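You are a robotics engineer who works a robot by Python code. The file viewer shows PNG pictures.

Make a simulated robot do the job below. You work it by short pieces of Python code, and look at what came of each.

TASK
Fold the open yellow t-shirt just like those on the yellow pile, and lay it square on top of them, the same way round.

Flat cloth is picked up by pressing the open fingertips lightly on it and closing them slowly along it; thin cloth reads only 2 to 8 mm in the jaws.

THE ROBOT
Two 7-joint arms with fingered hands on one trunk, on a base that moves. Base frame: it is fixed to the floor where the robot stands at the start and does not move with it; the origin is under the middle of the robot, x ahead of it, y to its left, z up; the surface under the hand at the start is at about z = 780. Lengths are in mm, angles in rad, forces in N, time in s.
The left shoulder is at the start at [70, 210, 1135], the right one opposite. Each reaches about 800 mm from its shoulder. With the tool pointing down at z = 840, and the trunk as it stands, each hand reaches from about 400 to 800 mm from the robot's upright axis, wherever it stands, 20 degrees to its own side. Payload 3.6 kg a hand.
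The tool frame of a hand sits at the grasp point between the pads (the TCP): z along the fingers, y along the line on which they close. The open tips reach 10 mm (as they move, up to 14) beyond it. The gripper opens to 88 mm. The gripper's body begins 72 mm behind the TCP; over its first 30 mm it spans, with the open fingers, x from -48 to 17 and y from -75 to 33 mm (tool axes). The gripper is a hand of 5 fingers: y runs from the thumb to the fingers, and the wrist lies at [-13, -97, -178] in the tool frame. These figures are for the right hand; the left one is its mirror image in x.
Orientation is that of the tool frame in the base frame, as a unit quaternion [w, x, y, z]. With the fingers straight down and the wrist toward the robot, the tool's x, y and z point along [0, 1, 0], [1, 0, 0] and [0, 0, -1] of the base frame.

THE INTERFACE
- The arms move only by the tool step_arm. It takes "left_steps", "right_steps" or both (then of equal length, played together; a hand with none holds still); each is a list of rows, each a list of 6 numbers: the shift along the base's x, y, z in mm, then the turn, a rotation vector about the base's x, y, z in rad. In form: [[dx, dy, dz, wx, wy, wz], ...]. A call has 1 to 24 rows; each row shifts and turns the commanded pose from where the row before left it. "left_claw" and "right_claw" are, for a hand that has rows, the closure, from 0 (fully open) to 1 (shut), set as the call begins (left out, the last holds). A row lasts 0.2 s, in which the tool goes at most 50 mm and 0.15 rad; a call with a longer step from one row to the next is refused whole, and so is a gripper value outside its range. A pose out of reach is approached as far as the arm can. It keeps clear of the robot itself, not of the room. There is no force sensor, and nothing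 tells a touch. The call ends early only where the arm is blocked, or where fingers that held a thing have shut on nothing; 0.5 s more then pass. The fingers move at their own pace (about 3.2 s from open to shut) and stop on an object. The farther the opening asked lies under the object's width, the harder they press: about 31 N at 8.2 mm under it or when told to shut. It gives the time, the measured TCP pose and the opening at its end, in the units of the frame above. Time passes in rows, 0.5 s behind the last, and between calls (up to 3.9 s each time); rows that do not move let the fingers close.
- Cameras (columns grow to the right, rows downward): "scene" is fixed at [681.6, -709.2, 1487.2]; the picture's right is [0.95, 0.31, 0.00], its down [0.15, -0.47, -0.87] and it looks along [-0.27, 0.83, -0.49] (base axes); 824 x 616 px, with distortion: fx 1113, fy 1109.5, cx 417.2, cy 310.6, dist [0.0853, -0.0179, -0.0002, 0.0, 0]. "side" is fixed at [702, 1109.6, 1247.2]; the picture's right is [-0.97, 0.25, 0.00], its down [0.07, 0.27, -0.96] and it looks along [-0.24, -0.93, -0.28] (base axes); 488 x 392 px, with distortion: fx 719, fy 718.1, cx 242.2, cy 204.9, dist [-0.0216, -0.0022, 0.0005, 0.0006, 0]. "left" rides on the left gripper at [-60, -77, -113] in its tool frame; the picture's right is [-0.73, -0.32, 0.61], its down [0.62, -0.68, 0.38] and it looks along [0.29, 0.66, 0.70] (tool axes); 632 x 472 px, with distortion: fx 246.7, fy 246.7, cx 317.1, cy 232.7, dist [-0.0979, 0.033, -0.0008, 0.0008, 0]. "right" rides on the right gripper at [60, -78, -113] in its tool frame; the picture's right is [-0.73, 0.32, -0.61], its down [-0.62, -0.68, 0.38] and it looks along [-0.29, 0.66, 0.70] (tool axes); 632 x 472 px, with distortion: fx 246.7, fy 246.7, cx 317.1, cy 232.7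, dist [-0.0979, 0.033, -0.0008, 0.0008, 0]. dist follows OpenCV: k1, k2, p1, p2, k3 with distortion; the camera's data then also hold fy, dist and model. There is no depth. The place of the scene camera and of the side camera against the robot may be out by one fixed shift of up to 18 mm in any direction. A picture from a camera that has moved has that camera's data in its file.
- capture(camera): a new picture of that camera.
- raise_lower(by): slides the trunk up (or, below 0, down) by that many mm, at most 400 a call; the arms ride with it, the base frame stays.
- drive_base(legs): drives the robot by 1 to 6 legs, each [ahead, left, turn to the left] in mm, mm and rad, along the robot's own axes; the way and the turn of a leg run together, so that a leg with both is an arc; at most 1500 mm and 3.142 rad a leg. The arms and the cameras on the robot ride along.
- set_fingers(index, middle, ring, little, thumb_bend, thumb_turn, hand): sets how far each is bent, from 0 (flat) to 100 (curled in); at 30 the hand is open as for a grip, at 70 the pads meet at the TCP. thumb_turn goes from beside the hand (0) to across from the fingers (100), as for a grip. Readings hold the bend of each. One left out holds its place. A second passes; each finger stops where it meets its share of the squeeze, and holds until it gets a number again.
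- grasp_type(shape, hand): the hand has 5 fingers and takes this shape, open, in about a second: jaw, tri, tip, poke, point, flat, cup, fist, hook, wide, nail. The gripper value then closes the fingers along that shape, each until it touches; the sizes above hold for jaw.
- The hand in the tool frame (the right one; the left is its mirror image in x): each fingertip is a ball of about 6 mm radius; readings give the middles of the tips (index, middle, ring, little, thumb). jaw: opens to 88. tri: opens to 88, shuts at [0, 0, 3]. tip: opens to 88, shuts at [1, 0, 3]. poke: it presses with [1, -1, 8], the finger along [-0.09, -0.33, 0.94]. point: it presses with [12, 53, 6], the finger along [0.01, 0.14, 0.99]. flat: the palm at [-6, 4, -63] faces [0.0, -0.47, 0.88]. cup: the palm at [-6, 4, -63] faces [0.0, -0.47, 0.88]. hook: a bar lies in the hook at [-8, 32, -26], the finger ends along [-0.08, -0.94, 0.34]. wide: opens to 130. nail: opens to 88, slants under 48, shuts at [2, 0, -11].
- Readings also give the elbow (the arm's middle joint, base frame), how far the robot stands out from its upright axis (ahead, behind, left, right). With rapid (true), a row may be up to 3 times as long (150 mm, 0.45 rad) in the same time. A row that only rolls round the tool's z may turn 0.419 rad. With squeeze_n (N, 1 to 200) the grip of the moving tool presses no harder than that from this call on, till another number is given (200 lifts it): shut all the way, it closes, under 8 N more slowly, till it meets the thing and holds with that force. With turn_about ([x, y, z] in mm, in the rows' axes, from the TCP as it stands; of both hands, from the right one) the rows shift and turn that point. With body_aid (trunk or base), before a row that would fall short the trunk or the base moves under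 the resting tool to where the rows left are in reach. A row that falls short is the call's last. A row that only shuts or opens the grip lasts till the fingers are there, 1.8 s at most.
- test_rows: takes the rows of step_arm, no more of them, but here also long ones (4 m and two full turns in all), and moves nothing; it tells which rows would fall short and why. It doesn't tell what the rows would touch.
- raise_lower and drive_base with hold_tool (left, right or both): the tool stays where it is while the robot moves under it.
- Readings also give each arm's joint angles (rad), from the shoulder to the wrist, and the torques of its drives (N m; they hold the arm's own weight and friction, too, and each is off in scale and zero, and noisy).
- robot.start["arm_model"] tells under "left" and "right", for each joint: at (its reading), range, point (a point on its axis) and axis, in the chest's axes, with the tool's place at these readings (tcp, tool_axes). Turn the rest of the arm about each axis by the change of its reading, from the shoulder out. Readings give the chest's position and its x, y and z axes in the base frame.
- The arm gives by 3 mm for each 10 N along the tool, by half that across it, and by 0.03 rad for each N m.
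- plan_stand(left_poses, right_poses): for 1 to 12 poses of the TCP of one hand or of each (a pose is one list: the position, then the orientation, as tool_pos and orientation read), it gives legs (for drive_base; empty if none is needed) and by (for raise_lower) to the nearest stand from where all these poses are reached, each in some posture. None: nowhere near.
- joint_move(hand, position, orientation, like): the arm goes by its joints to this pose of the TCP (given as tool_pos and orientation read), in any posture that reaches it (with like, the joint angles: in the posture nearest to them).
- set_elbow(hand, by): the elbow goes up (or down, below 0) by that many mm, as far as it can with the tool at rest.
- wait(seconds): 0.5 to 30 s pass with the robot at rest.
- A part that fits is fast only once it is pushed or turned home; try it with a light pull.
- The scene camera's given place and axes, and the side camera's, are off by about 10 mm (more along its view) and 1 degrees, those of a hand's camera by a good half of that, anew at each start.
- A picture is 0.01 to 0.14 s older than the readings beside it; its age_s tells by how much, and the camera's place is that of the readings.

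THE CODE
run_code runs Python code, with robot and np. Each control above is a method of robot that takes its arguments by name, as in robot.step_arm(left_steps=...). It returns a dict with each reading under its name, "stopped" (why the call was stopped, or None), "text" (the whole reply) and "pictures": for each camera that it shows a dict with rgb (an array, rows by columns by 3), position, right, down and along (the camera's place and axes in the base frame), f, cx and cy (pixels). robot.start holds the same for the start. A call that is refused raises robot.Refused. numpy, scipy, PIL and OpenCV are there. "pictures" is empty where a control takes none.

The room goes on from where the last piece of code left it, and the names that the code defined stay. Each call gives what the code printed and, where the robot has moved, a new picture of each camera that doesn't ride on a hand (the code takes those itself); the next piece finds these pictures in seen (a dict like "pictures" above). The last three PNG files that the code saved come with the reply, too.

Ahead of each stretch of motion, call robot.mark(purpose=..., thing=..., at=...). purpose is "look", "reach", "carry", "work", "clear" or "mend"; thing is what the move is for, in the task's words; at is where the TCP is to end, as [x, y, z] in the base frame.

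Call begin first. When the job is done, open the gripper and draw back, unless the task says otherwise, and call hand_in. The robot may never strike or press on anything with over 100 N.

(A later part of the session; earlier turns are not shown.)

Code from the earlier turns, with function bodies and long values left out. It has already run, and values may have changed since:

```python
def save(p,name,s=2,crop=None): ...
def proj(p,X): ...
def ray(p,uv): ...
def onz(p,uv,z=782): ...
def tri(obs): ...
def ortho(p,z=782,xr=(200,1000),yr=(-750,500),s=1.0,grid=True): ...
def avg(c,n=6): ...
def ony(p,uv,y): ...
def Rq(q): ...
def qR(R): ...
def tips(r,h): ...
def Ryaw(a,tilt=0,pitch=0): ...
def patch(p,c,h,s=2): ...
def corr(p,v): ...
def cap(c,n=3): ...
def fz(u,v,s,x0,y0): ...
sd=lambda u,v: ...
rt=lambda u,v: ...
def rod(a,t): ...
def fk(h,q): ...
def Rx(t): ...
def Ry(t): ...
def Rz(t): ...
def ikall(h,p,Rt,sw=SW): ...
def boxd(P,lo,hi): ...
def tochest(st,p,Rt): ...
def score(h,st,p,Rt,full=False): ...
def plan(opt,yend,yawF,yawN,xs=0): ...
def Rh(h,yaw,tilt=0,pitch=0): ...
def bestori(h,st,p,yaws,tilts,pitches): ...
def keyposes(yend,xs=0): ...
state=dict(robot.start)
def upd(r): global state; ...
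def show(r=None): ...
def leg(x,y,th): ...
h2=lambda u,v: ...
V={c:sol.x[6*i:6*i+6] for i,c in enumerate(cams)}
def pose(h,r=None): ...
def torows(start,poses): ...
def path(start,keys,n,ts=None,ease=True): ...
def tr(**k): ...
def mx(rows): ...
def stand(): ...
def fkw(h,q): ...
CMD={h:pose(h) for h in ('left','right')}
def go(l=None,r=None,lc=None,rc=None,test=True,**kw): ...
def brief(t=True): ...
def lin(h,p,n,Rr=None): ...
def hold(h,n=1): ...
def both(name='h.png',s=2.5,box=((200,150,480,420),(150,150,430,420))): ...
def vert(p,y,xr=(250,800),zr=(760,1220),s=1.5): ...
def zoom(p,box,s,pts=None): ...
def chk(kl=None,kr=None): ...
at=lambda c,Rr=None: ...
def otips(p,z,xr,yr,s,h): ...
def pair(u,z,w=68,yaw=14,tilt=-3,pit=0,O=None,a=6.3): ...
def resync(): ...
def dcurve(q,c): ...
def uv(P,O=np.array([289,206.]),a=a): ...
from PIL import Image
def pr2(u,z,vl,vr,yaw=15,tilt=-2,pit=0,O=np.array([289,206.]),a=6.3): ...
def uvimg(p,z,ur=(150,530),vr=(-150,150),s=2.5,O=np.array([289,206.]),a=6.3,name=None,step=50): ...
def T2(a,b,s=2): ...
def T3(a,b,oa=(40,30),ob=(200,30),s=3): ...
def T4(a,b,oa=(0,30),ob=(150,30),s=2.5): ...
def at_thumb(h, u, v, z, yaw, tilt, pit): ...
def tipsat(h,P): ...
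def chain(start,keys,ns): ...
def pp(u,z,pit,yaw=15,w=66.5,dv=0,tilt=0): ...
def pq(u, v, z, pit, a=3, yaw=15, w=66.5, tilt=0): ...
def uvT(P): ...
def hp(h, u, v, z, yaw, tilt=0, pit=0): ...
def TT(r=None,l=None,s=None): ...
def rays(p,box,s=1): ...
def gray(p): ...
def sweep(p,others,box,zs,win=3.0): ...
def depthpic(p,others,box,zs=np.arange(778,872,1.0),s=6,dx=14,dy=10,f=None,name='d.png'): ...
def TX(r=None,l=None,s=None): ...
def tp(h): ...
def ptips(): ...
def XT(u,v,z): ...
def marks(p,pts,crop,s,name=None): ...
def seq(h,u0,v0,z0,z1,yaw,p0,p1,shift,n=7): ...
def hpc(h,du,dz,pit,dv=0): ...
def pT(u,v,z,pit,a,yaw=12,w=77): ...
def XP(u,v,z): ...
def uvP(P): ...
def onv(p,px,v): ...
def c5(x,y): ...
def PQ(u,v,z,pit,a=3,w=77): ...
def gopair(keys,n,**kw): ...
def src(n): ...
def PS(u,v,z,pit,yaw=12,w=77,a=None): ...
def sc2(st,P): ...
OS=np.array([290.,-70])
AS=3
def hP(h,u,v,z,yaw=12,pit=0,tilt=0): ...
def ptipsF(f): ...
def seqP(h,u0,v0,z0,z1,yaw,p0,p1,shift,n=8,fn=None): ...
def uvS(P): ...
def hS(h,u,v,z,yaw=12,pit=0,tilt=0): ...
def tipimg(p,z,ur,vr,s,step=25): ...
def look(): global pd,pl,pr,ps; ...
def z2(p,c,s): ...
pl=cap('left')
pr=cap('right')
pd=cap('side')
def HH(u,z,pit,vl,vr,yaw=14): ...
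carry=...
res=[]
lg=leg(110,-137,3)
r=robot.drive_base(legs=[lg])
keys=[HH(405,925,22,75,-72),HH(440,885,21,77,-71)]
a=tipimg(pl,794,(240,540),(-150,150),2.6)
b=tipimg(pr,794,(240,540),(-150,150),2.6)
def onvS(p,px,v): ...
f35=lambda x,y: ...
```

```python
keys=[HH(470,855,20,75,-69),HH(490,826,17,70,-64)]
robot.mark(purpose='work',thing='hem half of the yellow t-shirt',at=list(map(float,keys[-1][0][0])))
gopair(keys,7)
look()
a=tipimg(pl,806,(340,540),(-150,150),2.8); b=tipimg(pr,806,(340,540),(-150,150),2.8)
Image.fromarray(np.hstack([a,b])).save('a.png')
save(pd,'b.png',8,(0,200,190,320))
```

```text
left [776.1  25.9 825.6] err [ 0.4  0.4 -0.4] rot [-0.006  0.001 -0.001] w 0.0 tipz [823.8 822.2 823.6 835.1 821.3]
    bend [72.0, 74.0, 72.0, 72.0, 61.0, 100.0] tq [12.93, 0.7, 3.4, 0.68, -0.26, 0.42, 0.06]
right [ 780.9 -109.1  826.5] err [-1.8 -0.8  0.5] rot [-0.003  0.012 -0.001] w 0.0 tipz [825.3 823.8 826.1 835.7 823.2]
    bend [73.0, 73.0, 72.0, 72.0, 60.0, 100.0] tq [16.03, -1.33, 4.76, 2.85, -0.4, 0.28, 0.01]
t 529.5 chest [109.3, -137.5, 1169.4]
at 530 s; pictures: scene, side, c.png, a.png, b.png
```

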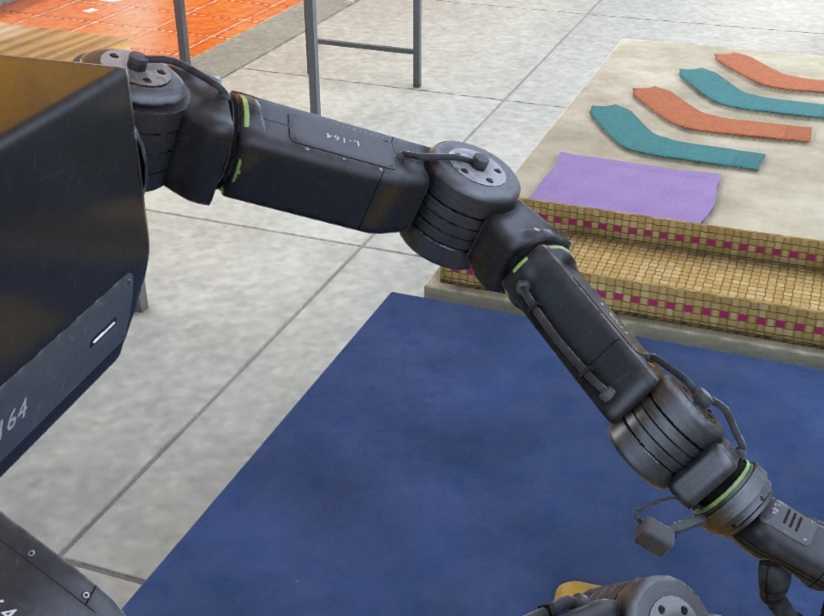

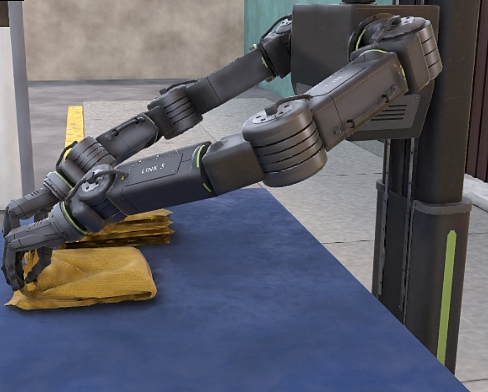

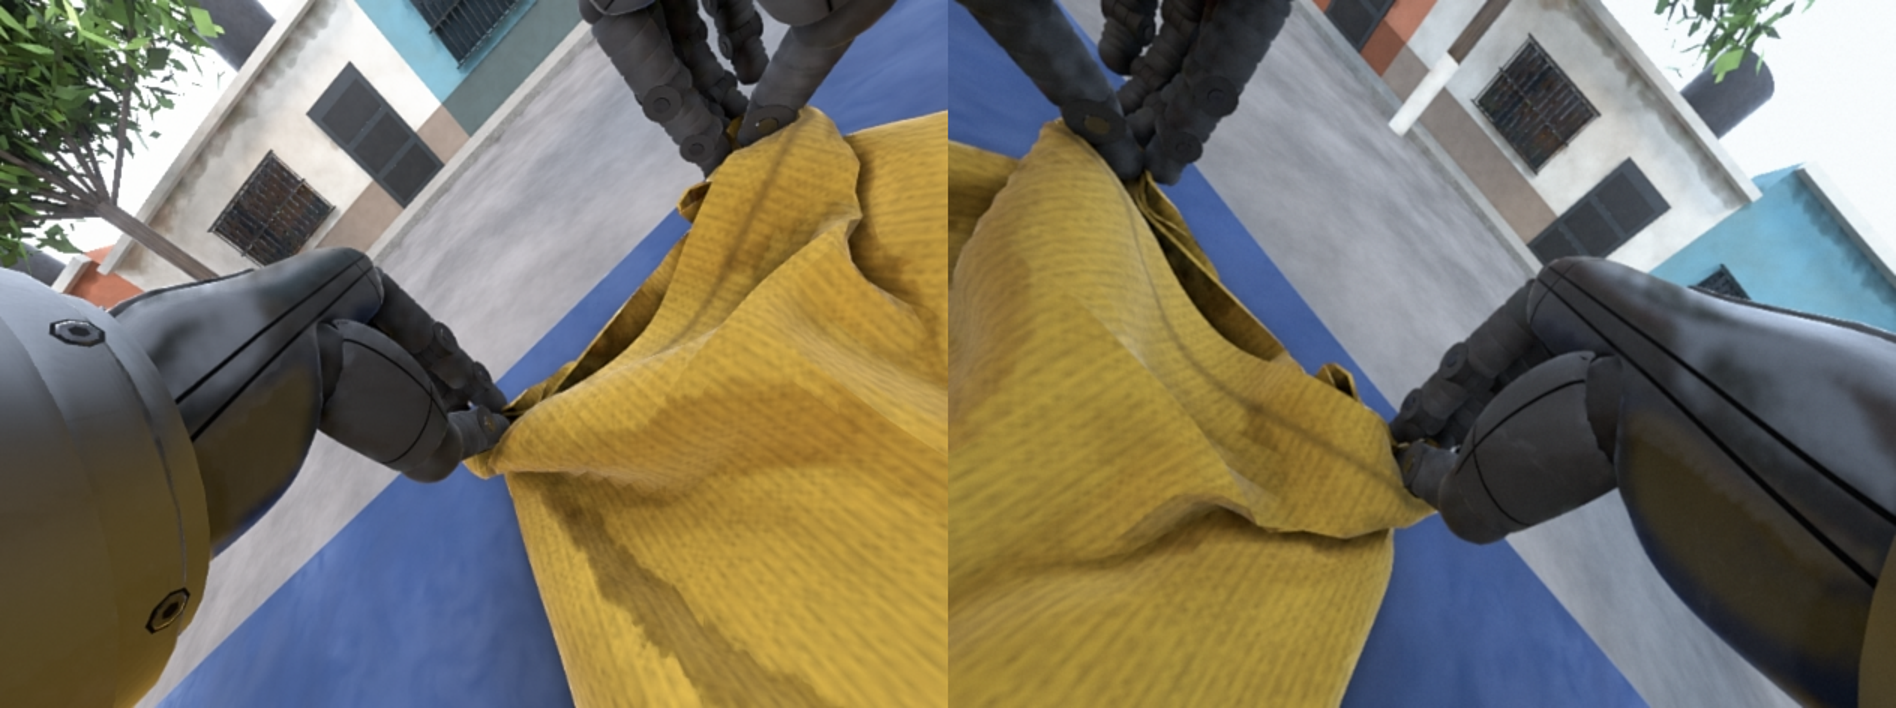

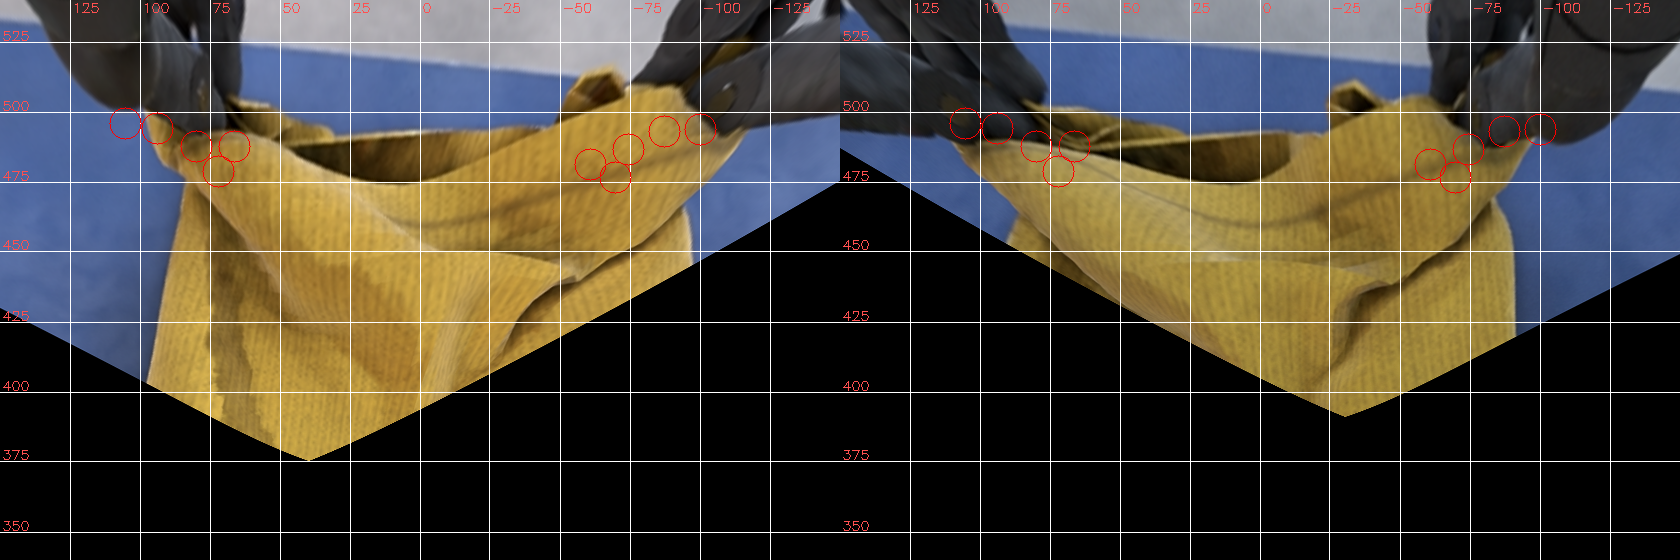

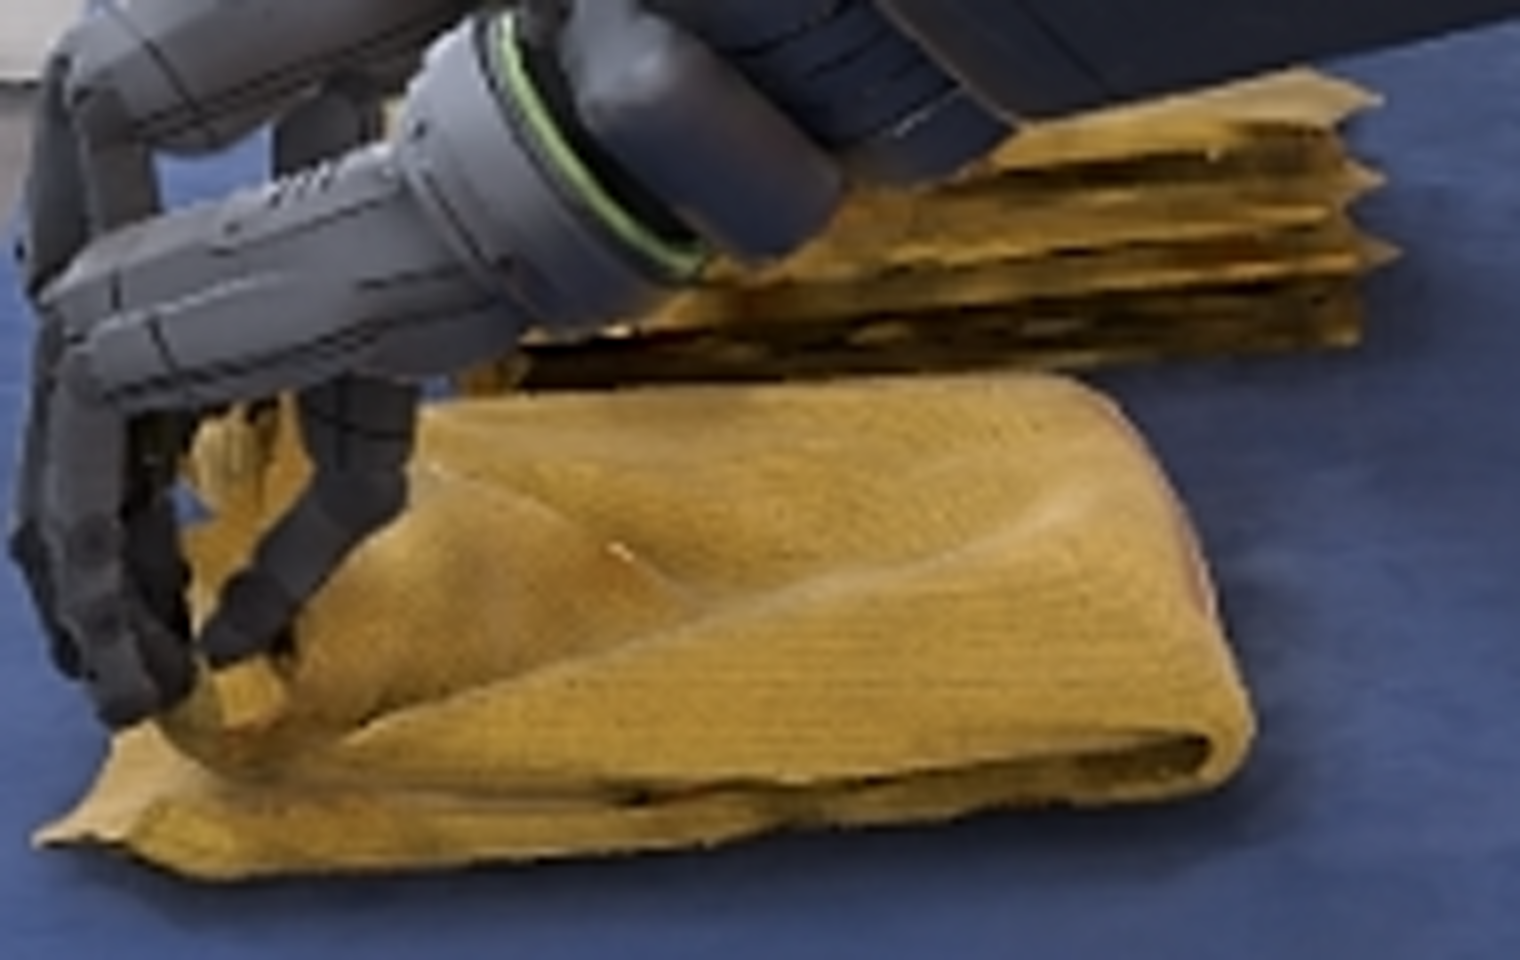

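```python
keys=[HH(492,806,11,79,-73)]
gopair(keys,4)
robot.mark(purpose='clear',thing='hem of the yellow t-shirt',at=list(map(float,hS('left',490,76,860,12,0)[0])))
k1=HH(506,808,8,78,-72);k2=HH(512,826,6,78,-72);k3=HH(490,862,2,78,-72,12)
L=path(CMD['left'],[k1[0]],4,ease=False)+path(k1[0],[k2[0],k3[0]],6)
R_=path(CMD['right'],[k1[1]],4,ease=False)+path(k1[1],[k2[1],k3[1]],6)
print(chk(L,R_))
go(L,R_,lc=0.7,rc=0.7)
look()
a=tipimg(pl,800,(340,540),(-150,150),2.8); b=tipimg(pr,800,(340,540),(-150,150),2.8)
Image.fromarray(np.hstack([a,b])).save('a.png')
save(pd,'b.png',8,(0,200,190,320))
```

```text
left [777.5  34.4 806.3] err [ 0.3 -0.2  0.3] rot [-0.001 -0.001 -0.003] w 0.0 tipz [804.7 803.4 804.6 816.2 803.2]
    bend [72.0, 74.0, 72.0, 72.0, 61.0, 100.0] tq [12.53, 0.71, 3.18, 0.5, -0.25, 0.27, 0.12]
right [ 783.  -117.3  806.7] err [-2.1 -0.1  0.7] rot [-0.004  0.008 -0.   ] w 0.0 tipz [806.  803.8 806.4 816.2 804.7]
    bend [73.0, 73.0, 72.0, 72.0, 60.0, 100.0] tq [17.0, -1.52, 4.93, 2.41, -0.26, 0.33, 0.0]
t 531.1 chest [109.2, -137.5, 1169.7]
every row is in reach
left [775.7  33.2 861.5] err [ 0.5 -0.3 -0.5] rot [-0.001  0.002  0.001] w 25.8 tipz [860.2 858.  861.7 873.5 858. ]
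    bend [58.0, 58.0, 58.0, 58.0, 59.0, 100.0] tq [14.07, 0.28, 3.16, -0.33, -0.11, 0.43, 0.02]
right [ 781.4 -116.7  862.4] err [-1.7 -0.4  0.4] rot [-0.008  0.005  0.002] w 23.0 tipz [859.6 858.9 863.  873.4 858.7]
    bend [58.0, 57.0, 59.0, 58.0, 60.0, 100.0] tq [17.23, -0.61, 5.36, 2.48, -0.25, 0.36, 0.02]
t 533.6 chest [109.5, -137.5, 1169.5]
at 534 s; pictures: scene, side, c.png, a.png, b.png
```

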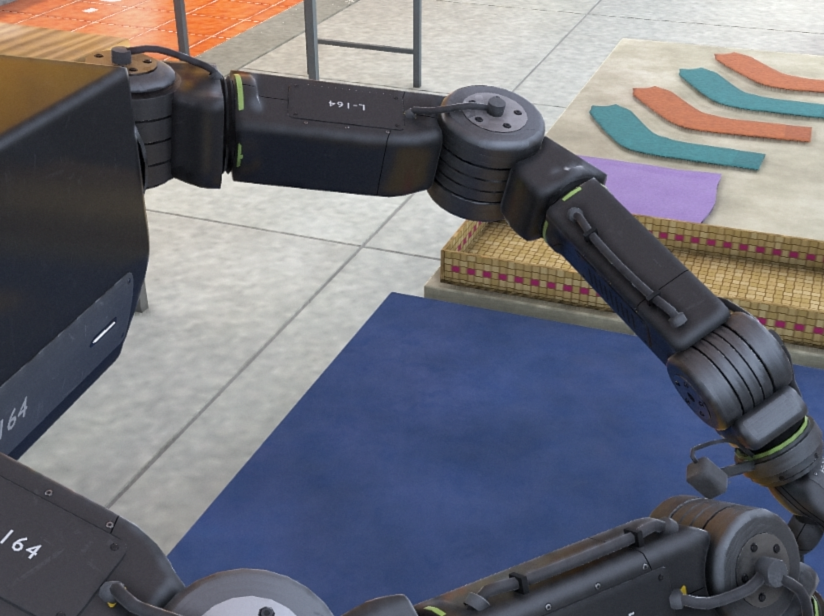

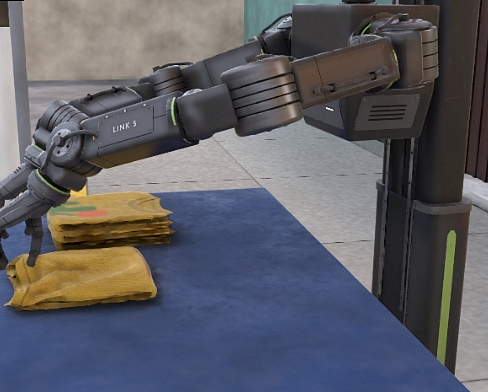

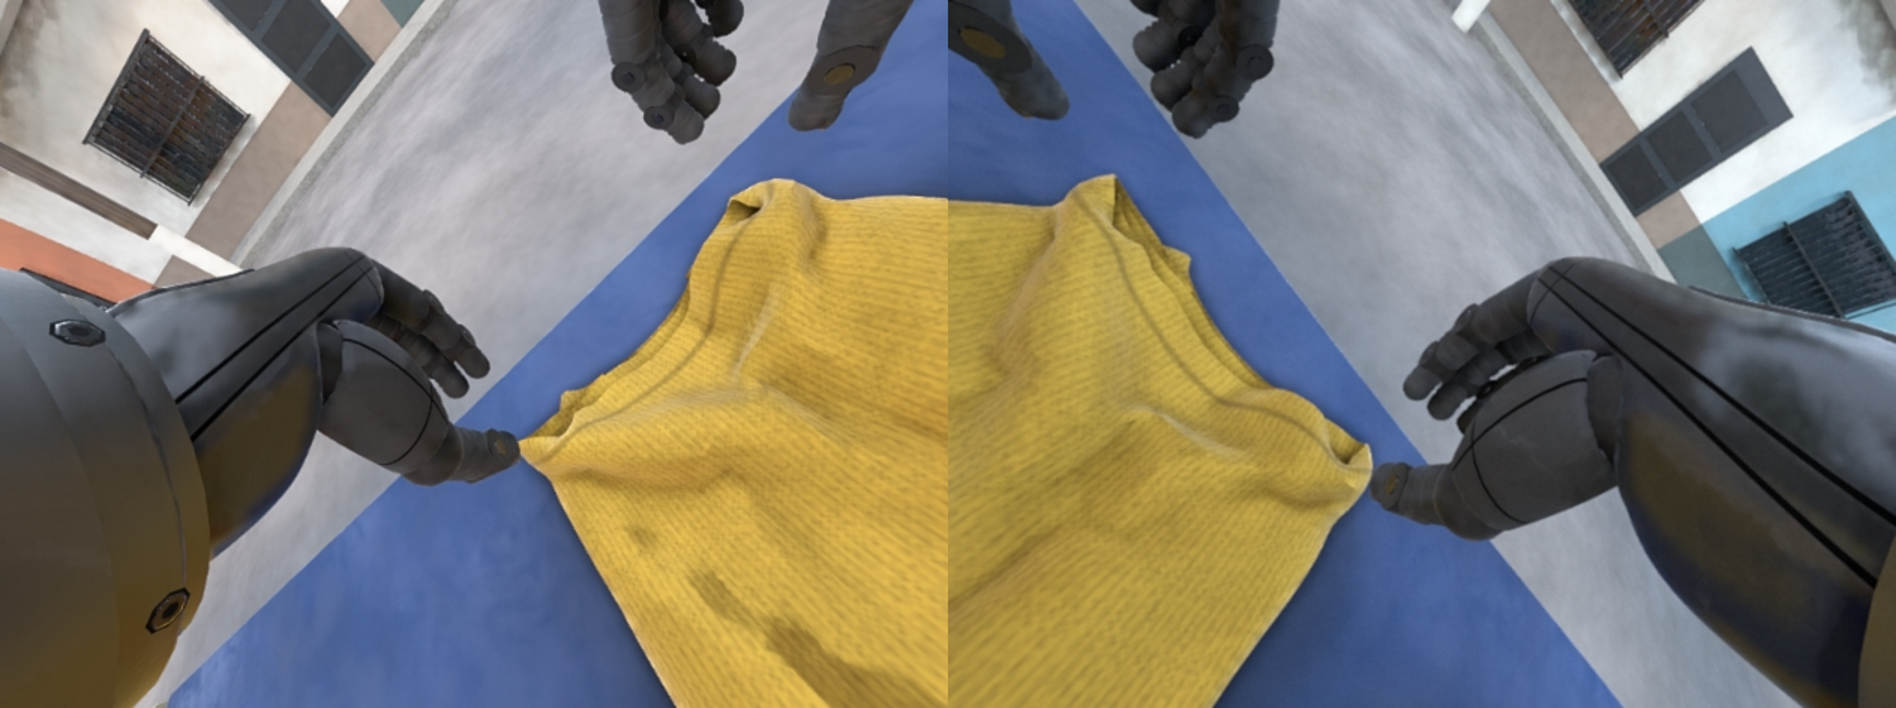

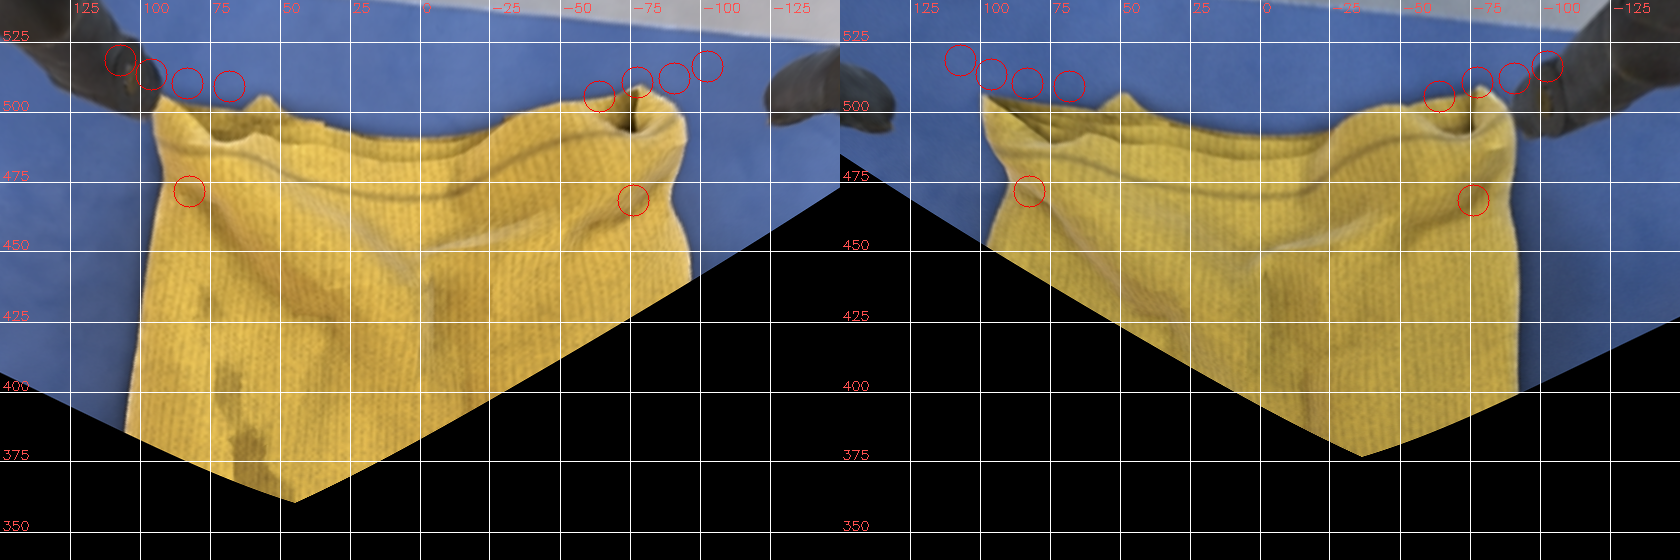

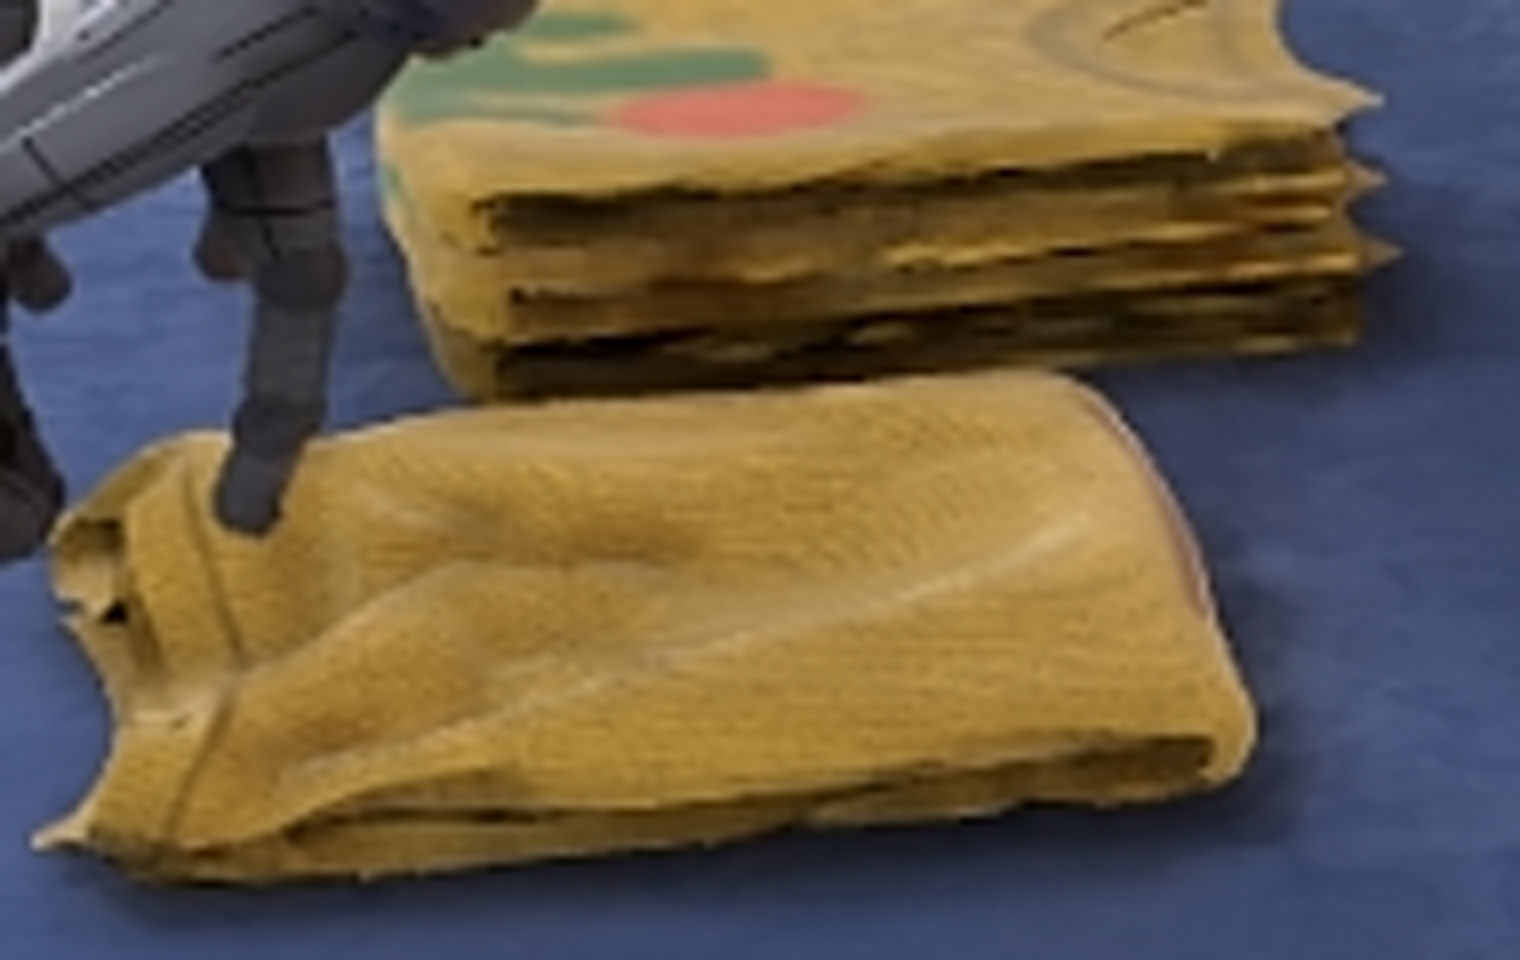

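```python
f8=lambda x,y:(x/8-0.44,200+y/8-0.44)
for nm,(x,y),v in [('Rflap corner',(312,498),-82),('Rflap mid',(345,590),-45),('Rflap mid',(345,590),-30),('cross',(400,662),0),('Lflap',(330,735),45),('Lflap2',(250,770),70),('Lsleeve',(480,600),-40)]:
    print(nm,v,onvS(pd,f8(x,y),v))
def pts(h,P):
    p,R_=P; sg=1 if h=='right' else -1
    out={}
    for nm,q in [('cam',(60*sg,-78,-113)),('knuckle',(20*sg,55,-60)),('index',(5*sg,37,3)),('middle',(-9*sg,37,3)),('ring',(-23*sg,37,0)),('little',(-36*sg,36,-12)),('thumb',(0,-37,2)),('wrist',(-13*sg,-97,-178))]:
        X=p+R_@np.array(q,float); out[nm]=np.round(np.r_[uvS(X),X[2]],1).tolist()
    return out
for tilt in (-10,10):
    print(tilt,pts('left',hS('left',482,45,793,14,-6,tilt)))
st=(109.5-1.5,-137.5,2.95,35)
for tilt in (0,10,-10):
    print(tilt,[(round(float(score('left',st,*hS('left',u,45,793,14,pit,tilt))),2),round(float(score('right',st,*hS('right',u-3,-39,793,14,pit,tilt))),2)) for u,pit in [(482,-6),(468,-9),(453,-14)]])
```

```text
Rflap corner -82 [455.8 798.1]
Rflap mid -45 [451.1 789.8]
Rflap mid -30 [451.4 795.6]
cross 0 [442.1 789.7]
Lflap 45 [458.1 793.6]
Lflap2 70 [474.1 798.4]
Lsleeve -40 [423.2 786.2]
-10 {'cam': [409.0, 23.9, 922.1], 'knuckle': [538.7, 20.2, 849.6], 'index': [515.9, 30.2, 787.1], 'middle': [519.3, 43.6, 784.7], 'ring': [523.0, 57.4, 785.2], 'little': [526.9, 71.8, 794.8], 'thumb': [446.2, 54.3, 794.8], 'wrist': [417.4, 107.8, 975.1]}
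10 {'cam': [398.8, -16.7, 901.3], 'knuckle': [534.1, 2.1, 842.6], 'index': [516.5, 32.6, 785.4], 'middle': [519.8, 45.9, 787.8], 'ring': [523.3, 58.7, 793.2], 'little': [526.2, 69.1, 807.3], 'thumb': [446.0, 53.6, 794.8], 'wrist': [401.7, 44.7, 979.6]}
0 [(0.33, 0.06), (0.38, 0.1), (0.38, 0.09)]
10 [(0.35, 0.01), (0.4, 0.05), (0.39, 0.04)]
-10 [(0.27, 0.07), (0.32, 0.12), (0.32, 0.11)]
at 534 s; pictures: none, as the robot has not moved
```

```python
robot.mark(purpose='reach',thing='hem half of the yellow t-shirt',at=list(map(float,hS('left',332,78,800,14,2)[0])))
keys=[HH(400,872,4,80,-74),HH(325,858,4,80,-74)]
gopair(keys,9,lc=0.62,rc=0.62)
look()
a=tipimg(pl,803,(240,540),(-150,150),2.6); b=tipimg(pr,803,(240,540),(-150,150),2.6)
Image.fromarray(np.hstack([a,b])).save('a.png')
Z,Q,P=depthpic(pr,[pl],(20,90,330,440),zs=np.arange(778,840,1.0),s=4,dx=22,dy=20,f=uvS,name='b.png')
```

```text
left [610.1  26.8 858.3] err [-0.3 -0.1  0.3] rot [0.003 0.003 0.001] w 31.2 tipz [857.5 855.5 859.6 871.4 854. ]
    bend [55.0, 54.0, 55.0, 55.0, 56.0, 100.0] tq [10.17, 0.57, 3.19, 0.99, -0.26, 0.35, 0.13]
right [ 616.1 -127.9  858.9] err [-2.3 -1.   0.9] rot [-0.005  0.01  -0.001] w 29.0 tipz [857.1 857.1 860.5 870.4 854.8]
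    bend [55.0, 55.0, 55.0, 55.0, 57.0, 100.0] tq [12.48, 0.29, 6.07, 2.42, -0.36, 0.18, -0.05]
t 535.9 chest [108.4, -137.6, 1170.0]
at 536 s; pictures: scene, side, c.png, a.png, b.png
```

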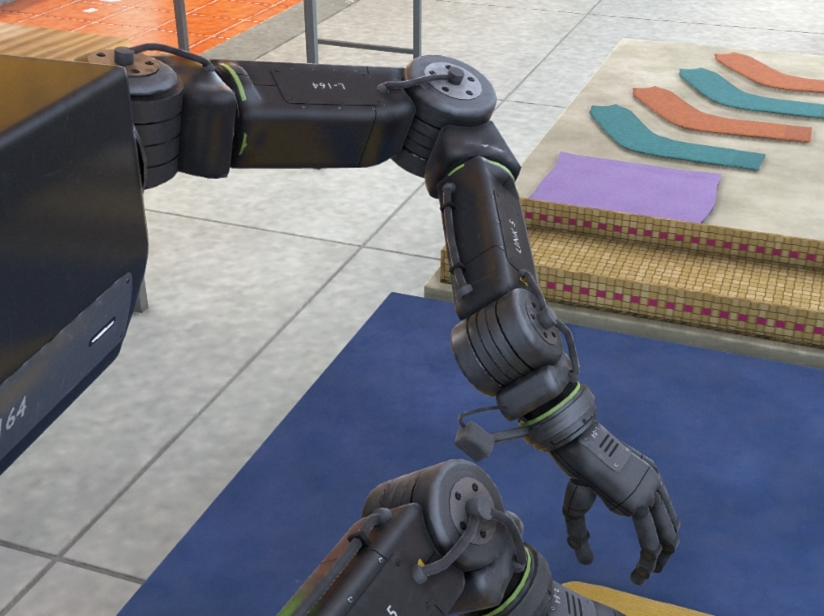

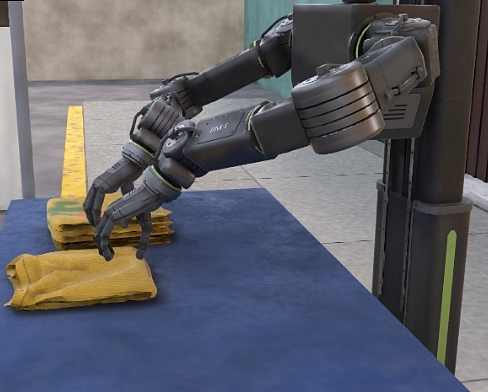

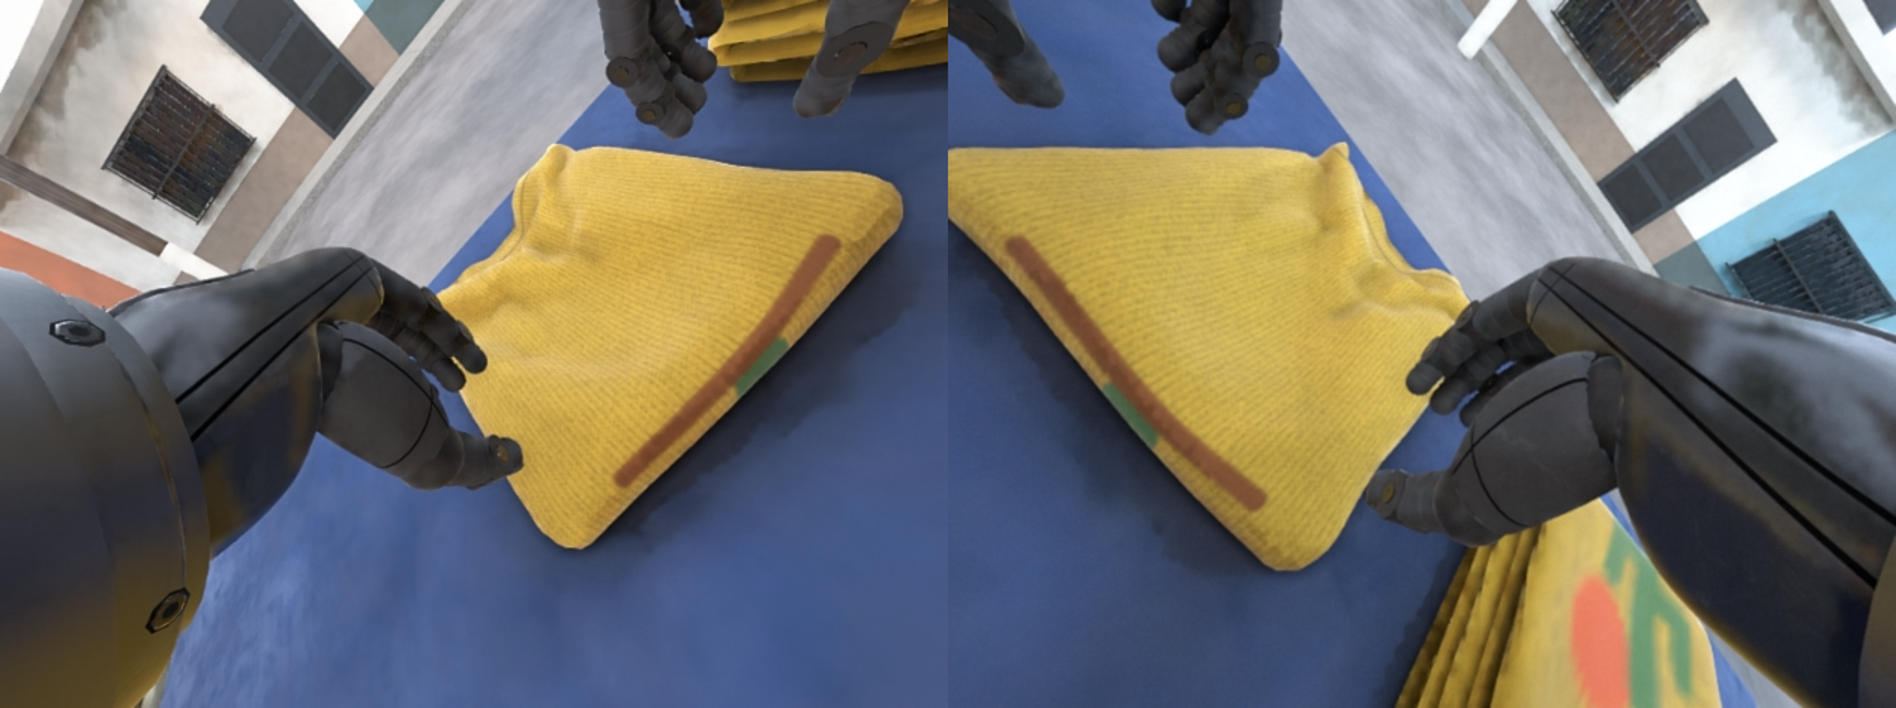

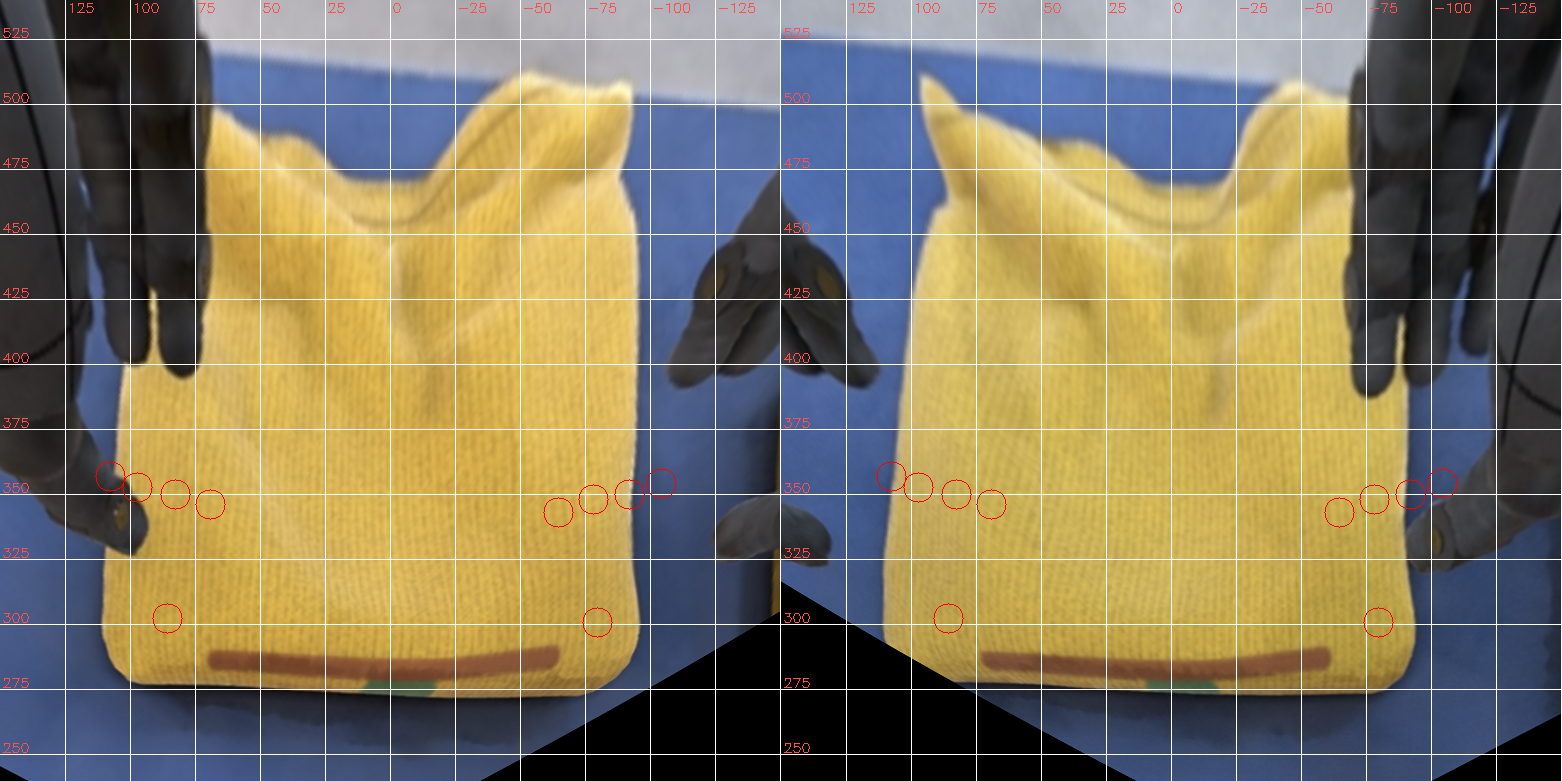

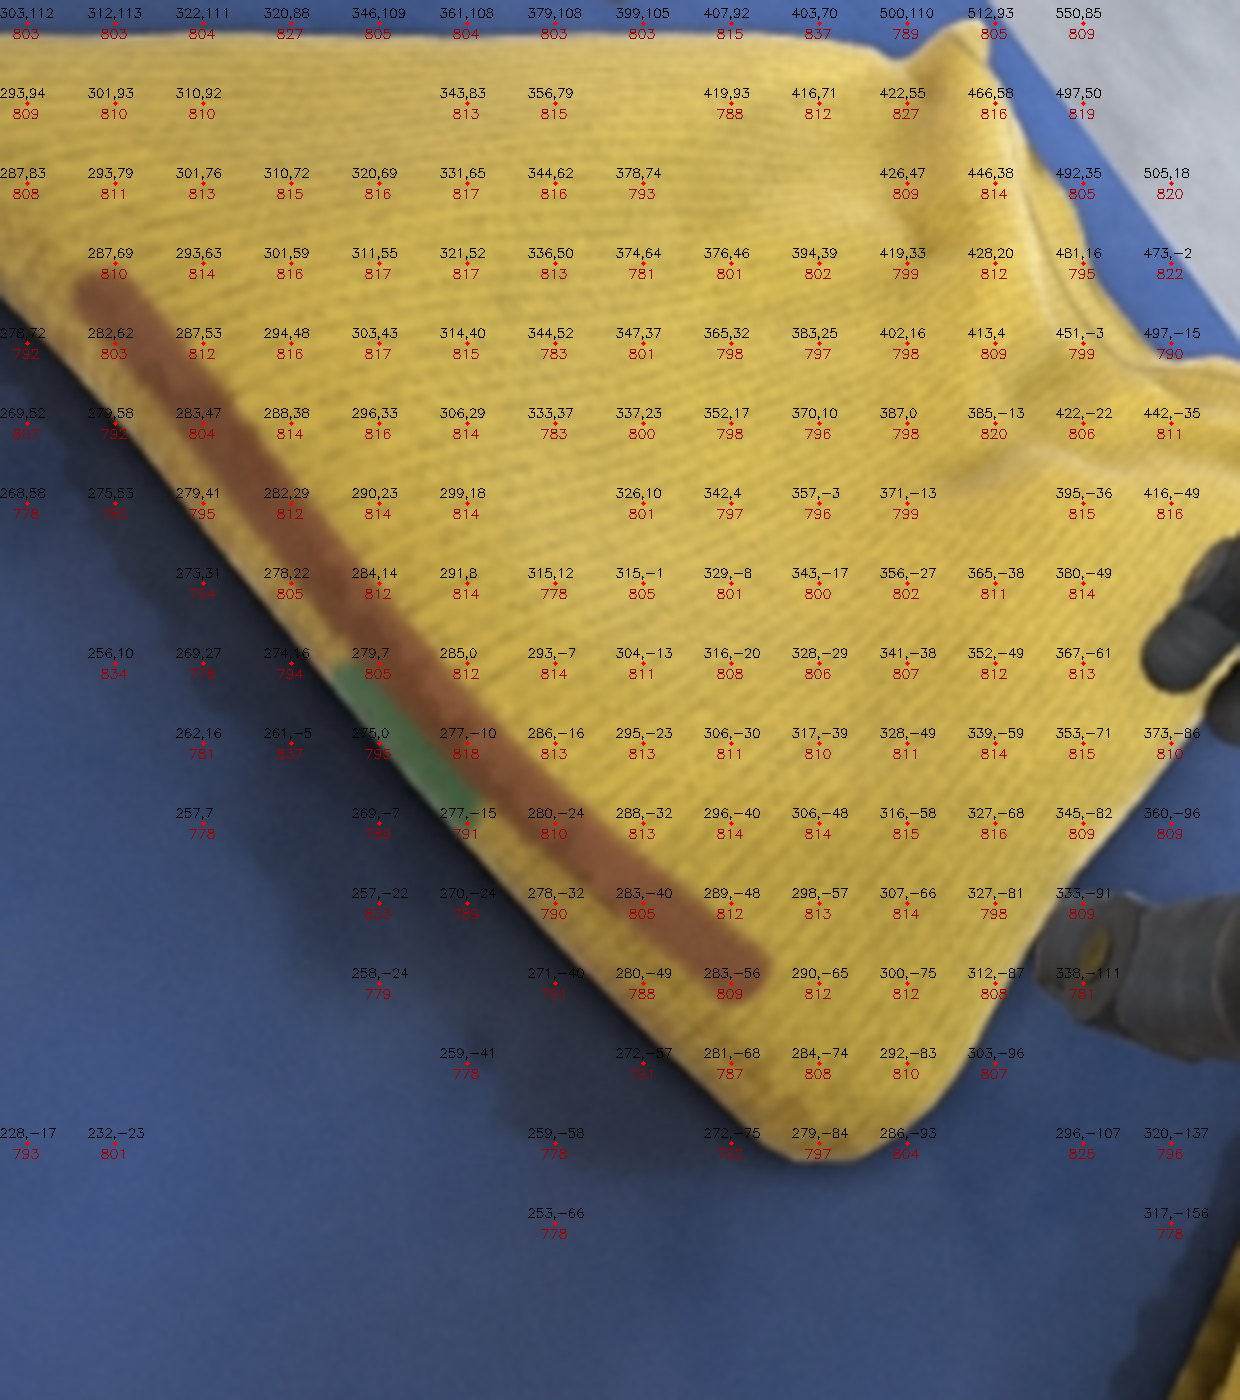

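```python
p0=robot.start['pictures']
Image.fromarray(np.uint8(p0['scene']['rgb'])).save('a.png')
save(pd,'b.png',10,(35,180,125,260))
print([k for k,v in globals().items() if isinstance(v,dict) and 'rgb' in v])
import glob,os
print(sorted(glob.glob('*.png'),key=os.path.getmtime))
```

```text
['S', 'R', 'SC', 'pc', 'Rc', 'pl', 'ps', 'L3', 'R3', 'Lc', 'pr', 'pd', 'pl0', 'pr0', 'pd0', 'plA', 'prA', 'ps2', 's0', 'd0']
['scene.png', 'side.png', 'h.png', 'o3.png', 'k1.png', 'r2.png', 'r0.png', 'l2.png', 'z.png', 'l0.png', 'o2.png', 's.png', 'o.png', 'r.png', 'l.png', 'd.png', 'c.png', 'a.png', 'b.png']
at 536 s; pictures: a.png, b.png
```

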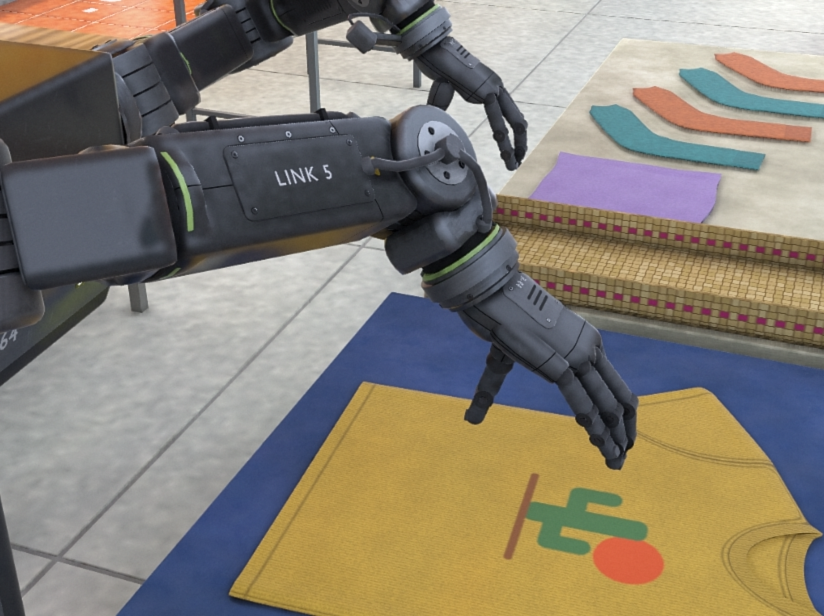

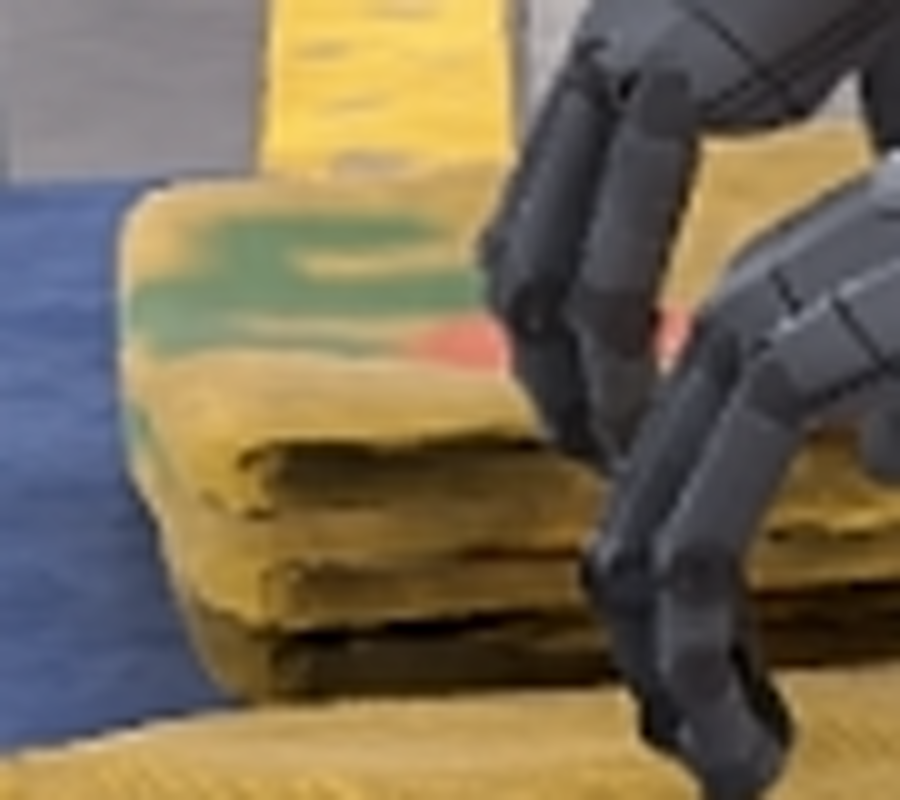

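```python
s00=corr(p0['scene'],V['scene'])
def onz(p,px,z):
    d=ray(p,[px])[0];o=np.array(p['position']);return (o+d*(z-o[2])/d[2])[:2]
P={k:onz(s00,v,785) for k,v in dict(hemA=(362,382),hemB=(230,595),gA=(535,476),gB=(508,557),low=(540,540),up=(570,495),sunlo=(593,558),sunhi=(664,566),tip=(822,535),stitch=(723,560),top=(648,532)).items()}
e=P['hemB']-P['hemA'];e/=np.linalg.norm(e);n=np.array([-e[1],e[0]])
if n[0]<0:n=-n
for k,v in P.items(): print(k,round(float((P['tip']-v)@n),1),round(float((v-P['hemA'])@e),1))
```

```text
hemA 498.1 0.0
hemB 498.1 358.1
gA 273.7 115.1
gB 274.6 240.9
low 250.8 209.3
up 234.8 134.9
sunlo 199.8 219.3
sunhi 136.8 210.8
tip 0.0 123.5
stitch 86.4 186.7
top 155.5 168.0
at 536 s; pictures: none, as the robot has not moved
```

```python
keys=[HH(338,825,1,84,-69,10),HH(340,800.5,0,84,-69,10)]
gopair(keys,6)
ptipsF(uvS)
go([keys[-1][0]]*6,[keys[-1][1]]*6,lc=1,rc=1)
robot.mark(purpose='work',thing='hem half of the yellow t-shirt',at=list(map(float,hS('left',320,84,820,10,0)[0])))
gopair([HH(338,816,0,84,-69,10),HH(320,822,0,83,-68,10)],6)
look()
a=tipimg(pl,803,(220,540),(-150,150),2.6); b=tipimg(pr,803,(220,540),(-150,150),2.6)
Image.fromarray(np.hstack([a,b])).save('a.png')
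save(pd,'b.png',8,(0,200,190,320))
```

```text
left [624.6  31.1 800.6] err [-0.5 -0.6  0.1] rot [-0.003  0.    -0.004] w 31.5 tipz [798.3 796.2 800.2 811.9 797.9]
    bend [55.0, 55.0, 55.0, 55.0, 56.0, 100.0] tq [9.78, 1.3, 2.8, 0.88, -0.2, 0.18, 0.08]
right [ 630.7 -122.2  802.2] err [-2.4 -1.1  1.7] rot [-0.005  0.007  0.001] w 33.2 tipz [798.9 798.2 802.4 812.2 800.1]
    bend [55.0, 55.0, 55.0, 55.0, 54.0, 100.0] tq [11.83, 0.29, 4.83, 2.54, -0.31, 0.08, 0.04]
t 537.7 chest [108.1, -137.5, 1169.9]
left [(361.2, 74.0, 798.3), (364.1, 87.7, 796.2), (366.2, 102.3, 800.2), (370.4, 113.2, 811.9), (316.3, 87.5, 797.9)]
right [(358.1, -61.1, 798.9), (360.2, -74.5, 798.2), (363.6, -89.1, 802.4), (367.7, -101.5, 812.2), (314.8, -74.6, 800.1)]
left [624.6  31.3 800.5] err [-0.5 -0.4  0. ] rot [-0.003  0.    -0.005] w 0.0 tipz [796.  797.7 798.9 809.9 798. ]
    bend [68.0, 72.0, 72.0, 72.0, 70.0, 100.0] tq [10.3, 1.05, 3.16, 1.19, -0.23, 0.26, 0.1]
right [ 631.  -122.1  801.4] err [-2.1 -1.   0.9] rot [-0.005  0.007  0.001] w 0.0 tipz [798.6 796.1 801.2 813.3 798.4]
    bend [70.0, 71.0, 72.0, 72.0, 72.0, 100.0] tq [13.27, -0.41, 5.26, 2.94, -0.24, 0.07, -0.01]
t 541.0 chest [108.4, -137.5, 1169.9]
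left [605.7  29.2 821.6] err [ 0.5 -0.4 -0.4] rot [-0.001 -0.001 -0.004] w 0.0 tipz [817.8 818.8 820.1 831.1 819.1]
    bend [68.0, 72.0, 72.0, 72.0, 70.0, 100.0] tq [9.98, 1.32, 3.38, 1.31, -0.2, 0.12, 0.08]
right [ 611.3 -122.1  822.5] err [-1.8 -0.9  0.5] rot [-0.005  0.007  0.001] w 0.0 tipz [819.7 817.2 822.3 834.4 819.5]
    bend [70.0, 71.0, 72.0, 72.0, 72.0, 100.0] tq [12.88, -0.05, 5.84, 3.07, -0.27, 0.13, 0.01]
t 542.6 chest [108.5, -137.4, 1169.1]
at 543 s; pictures: scene, side, c.png, a.png, b.png
```

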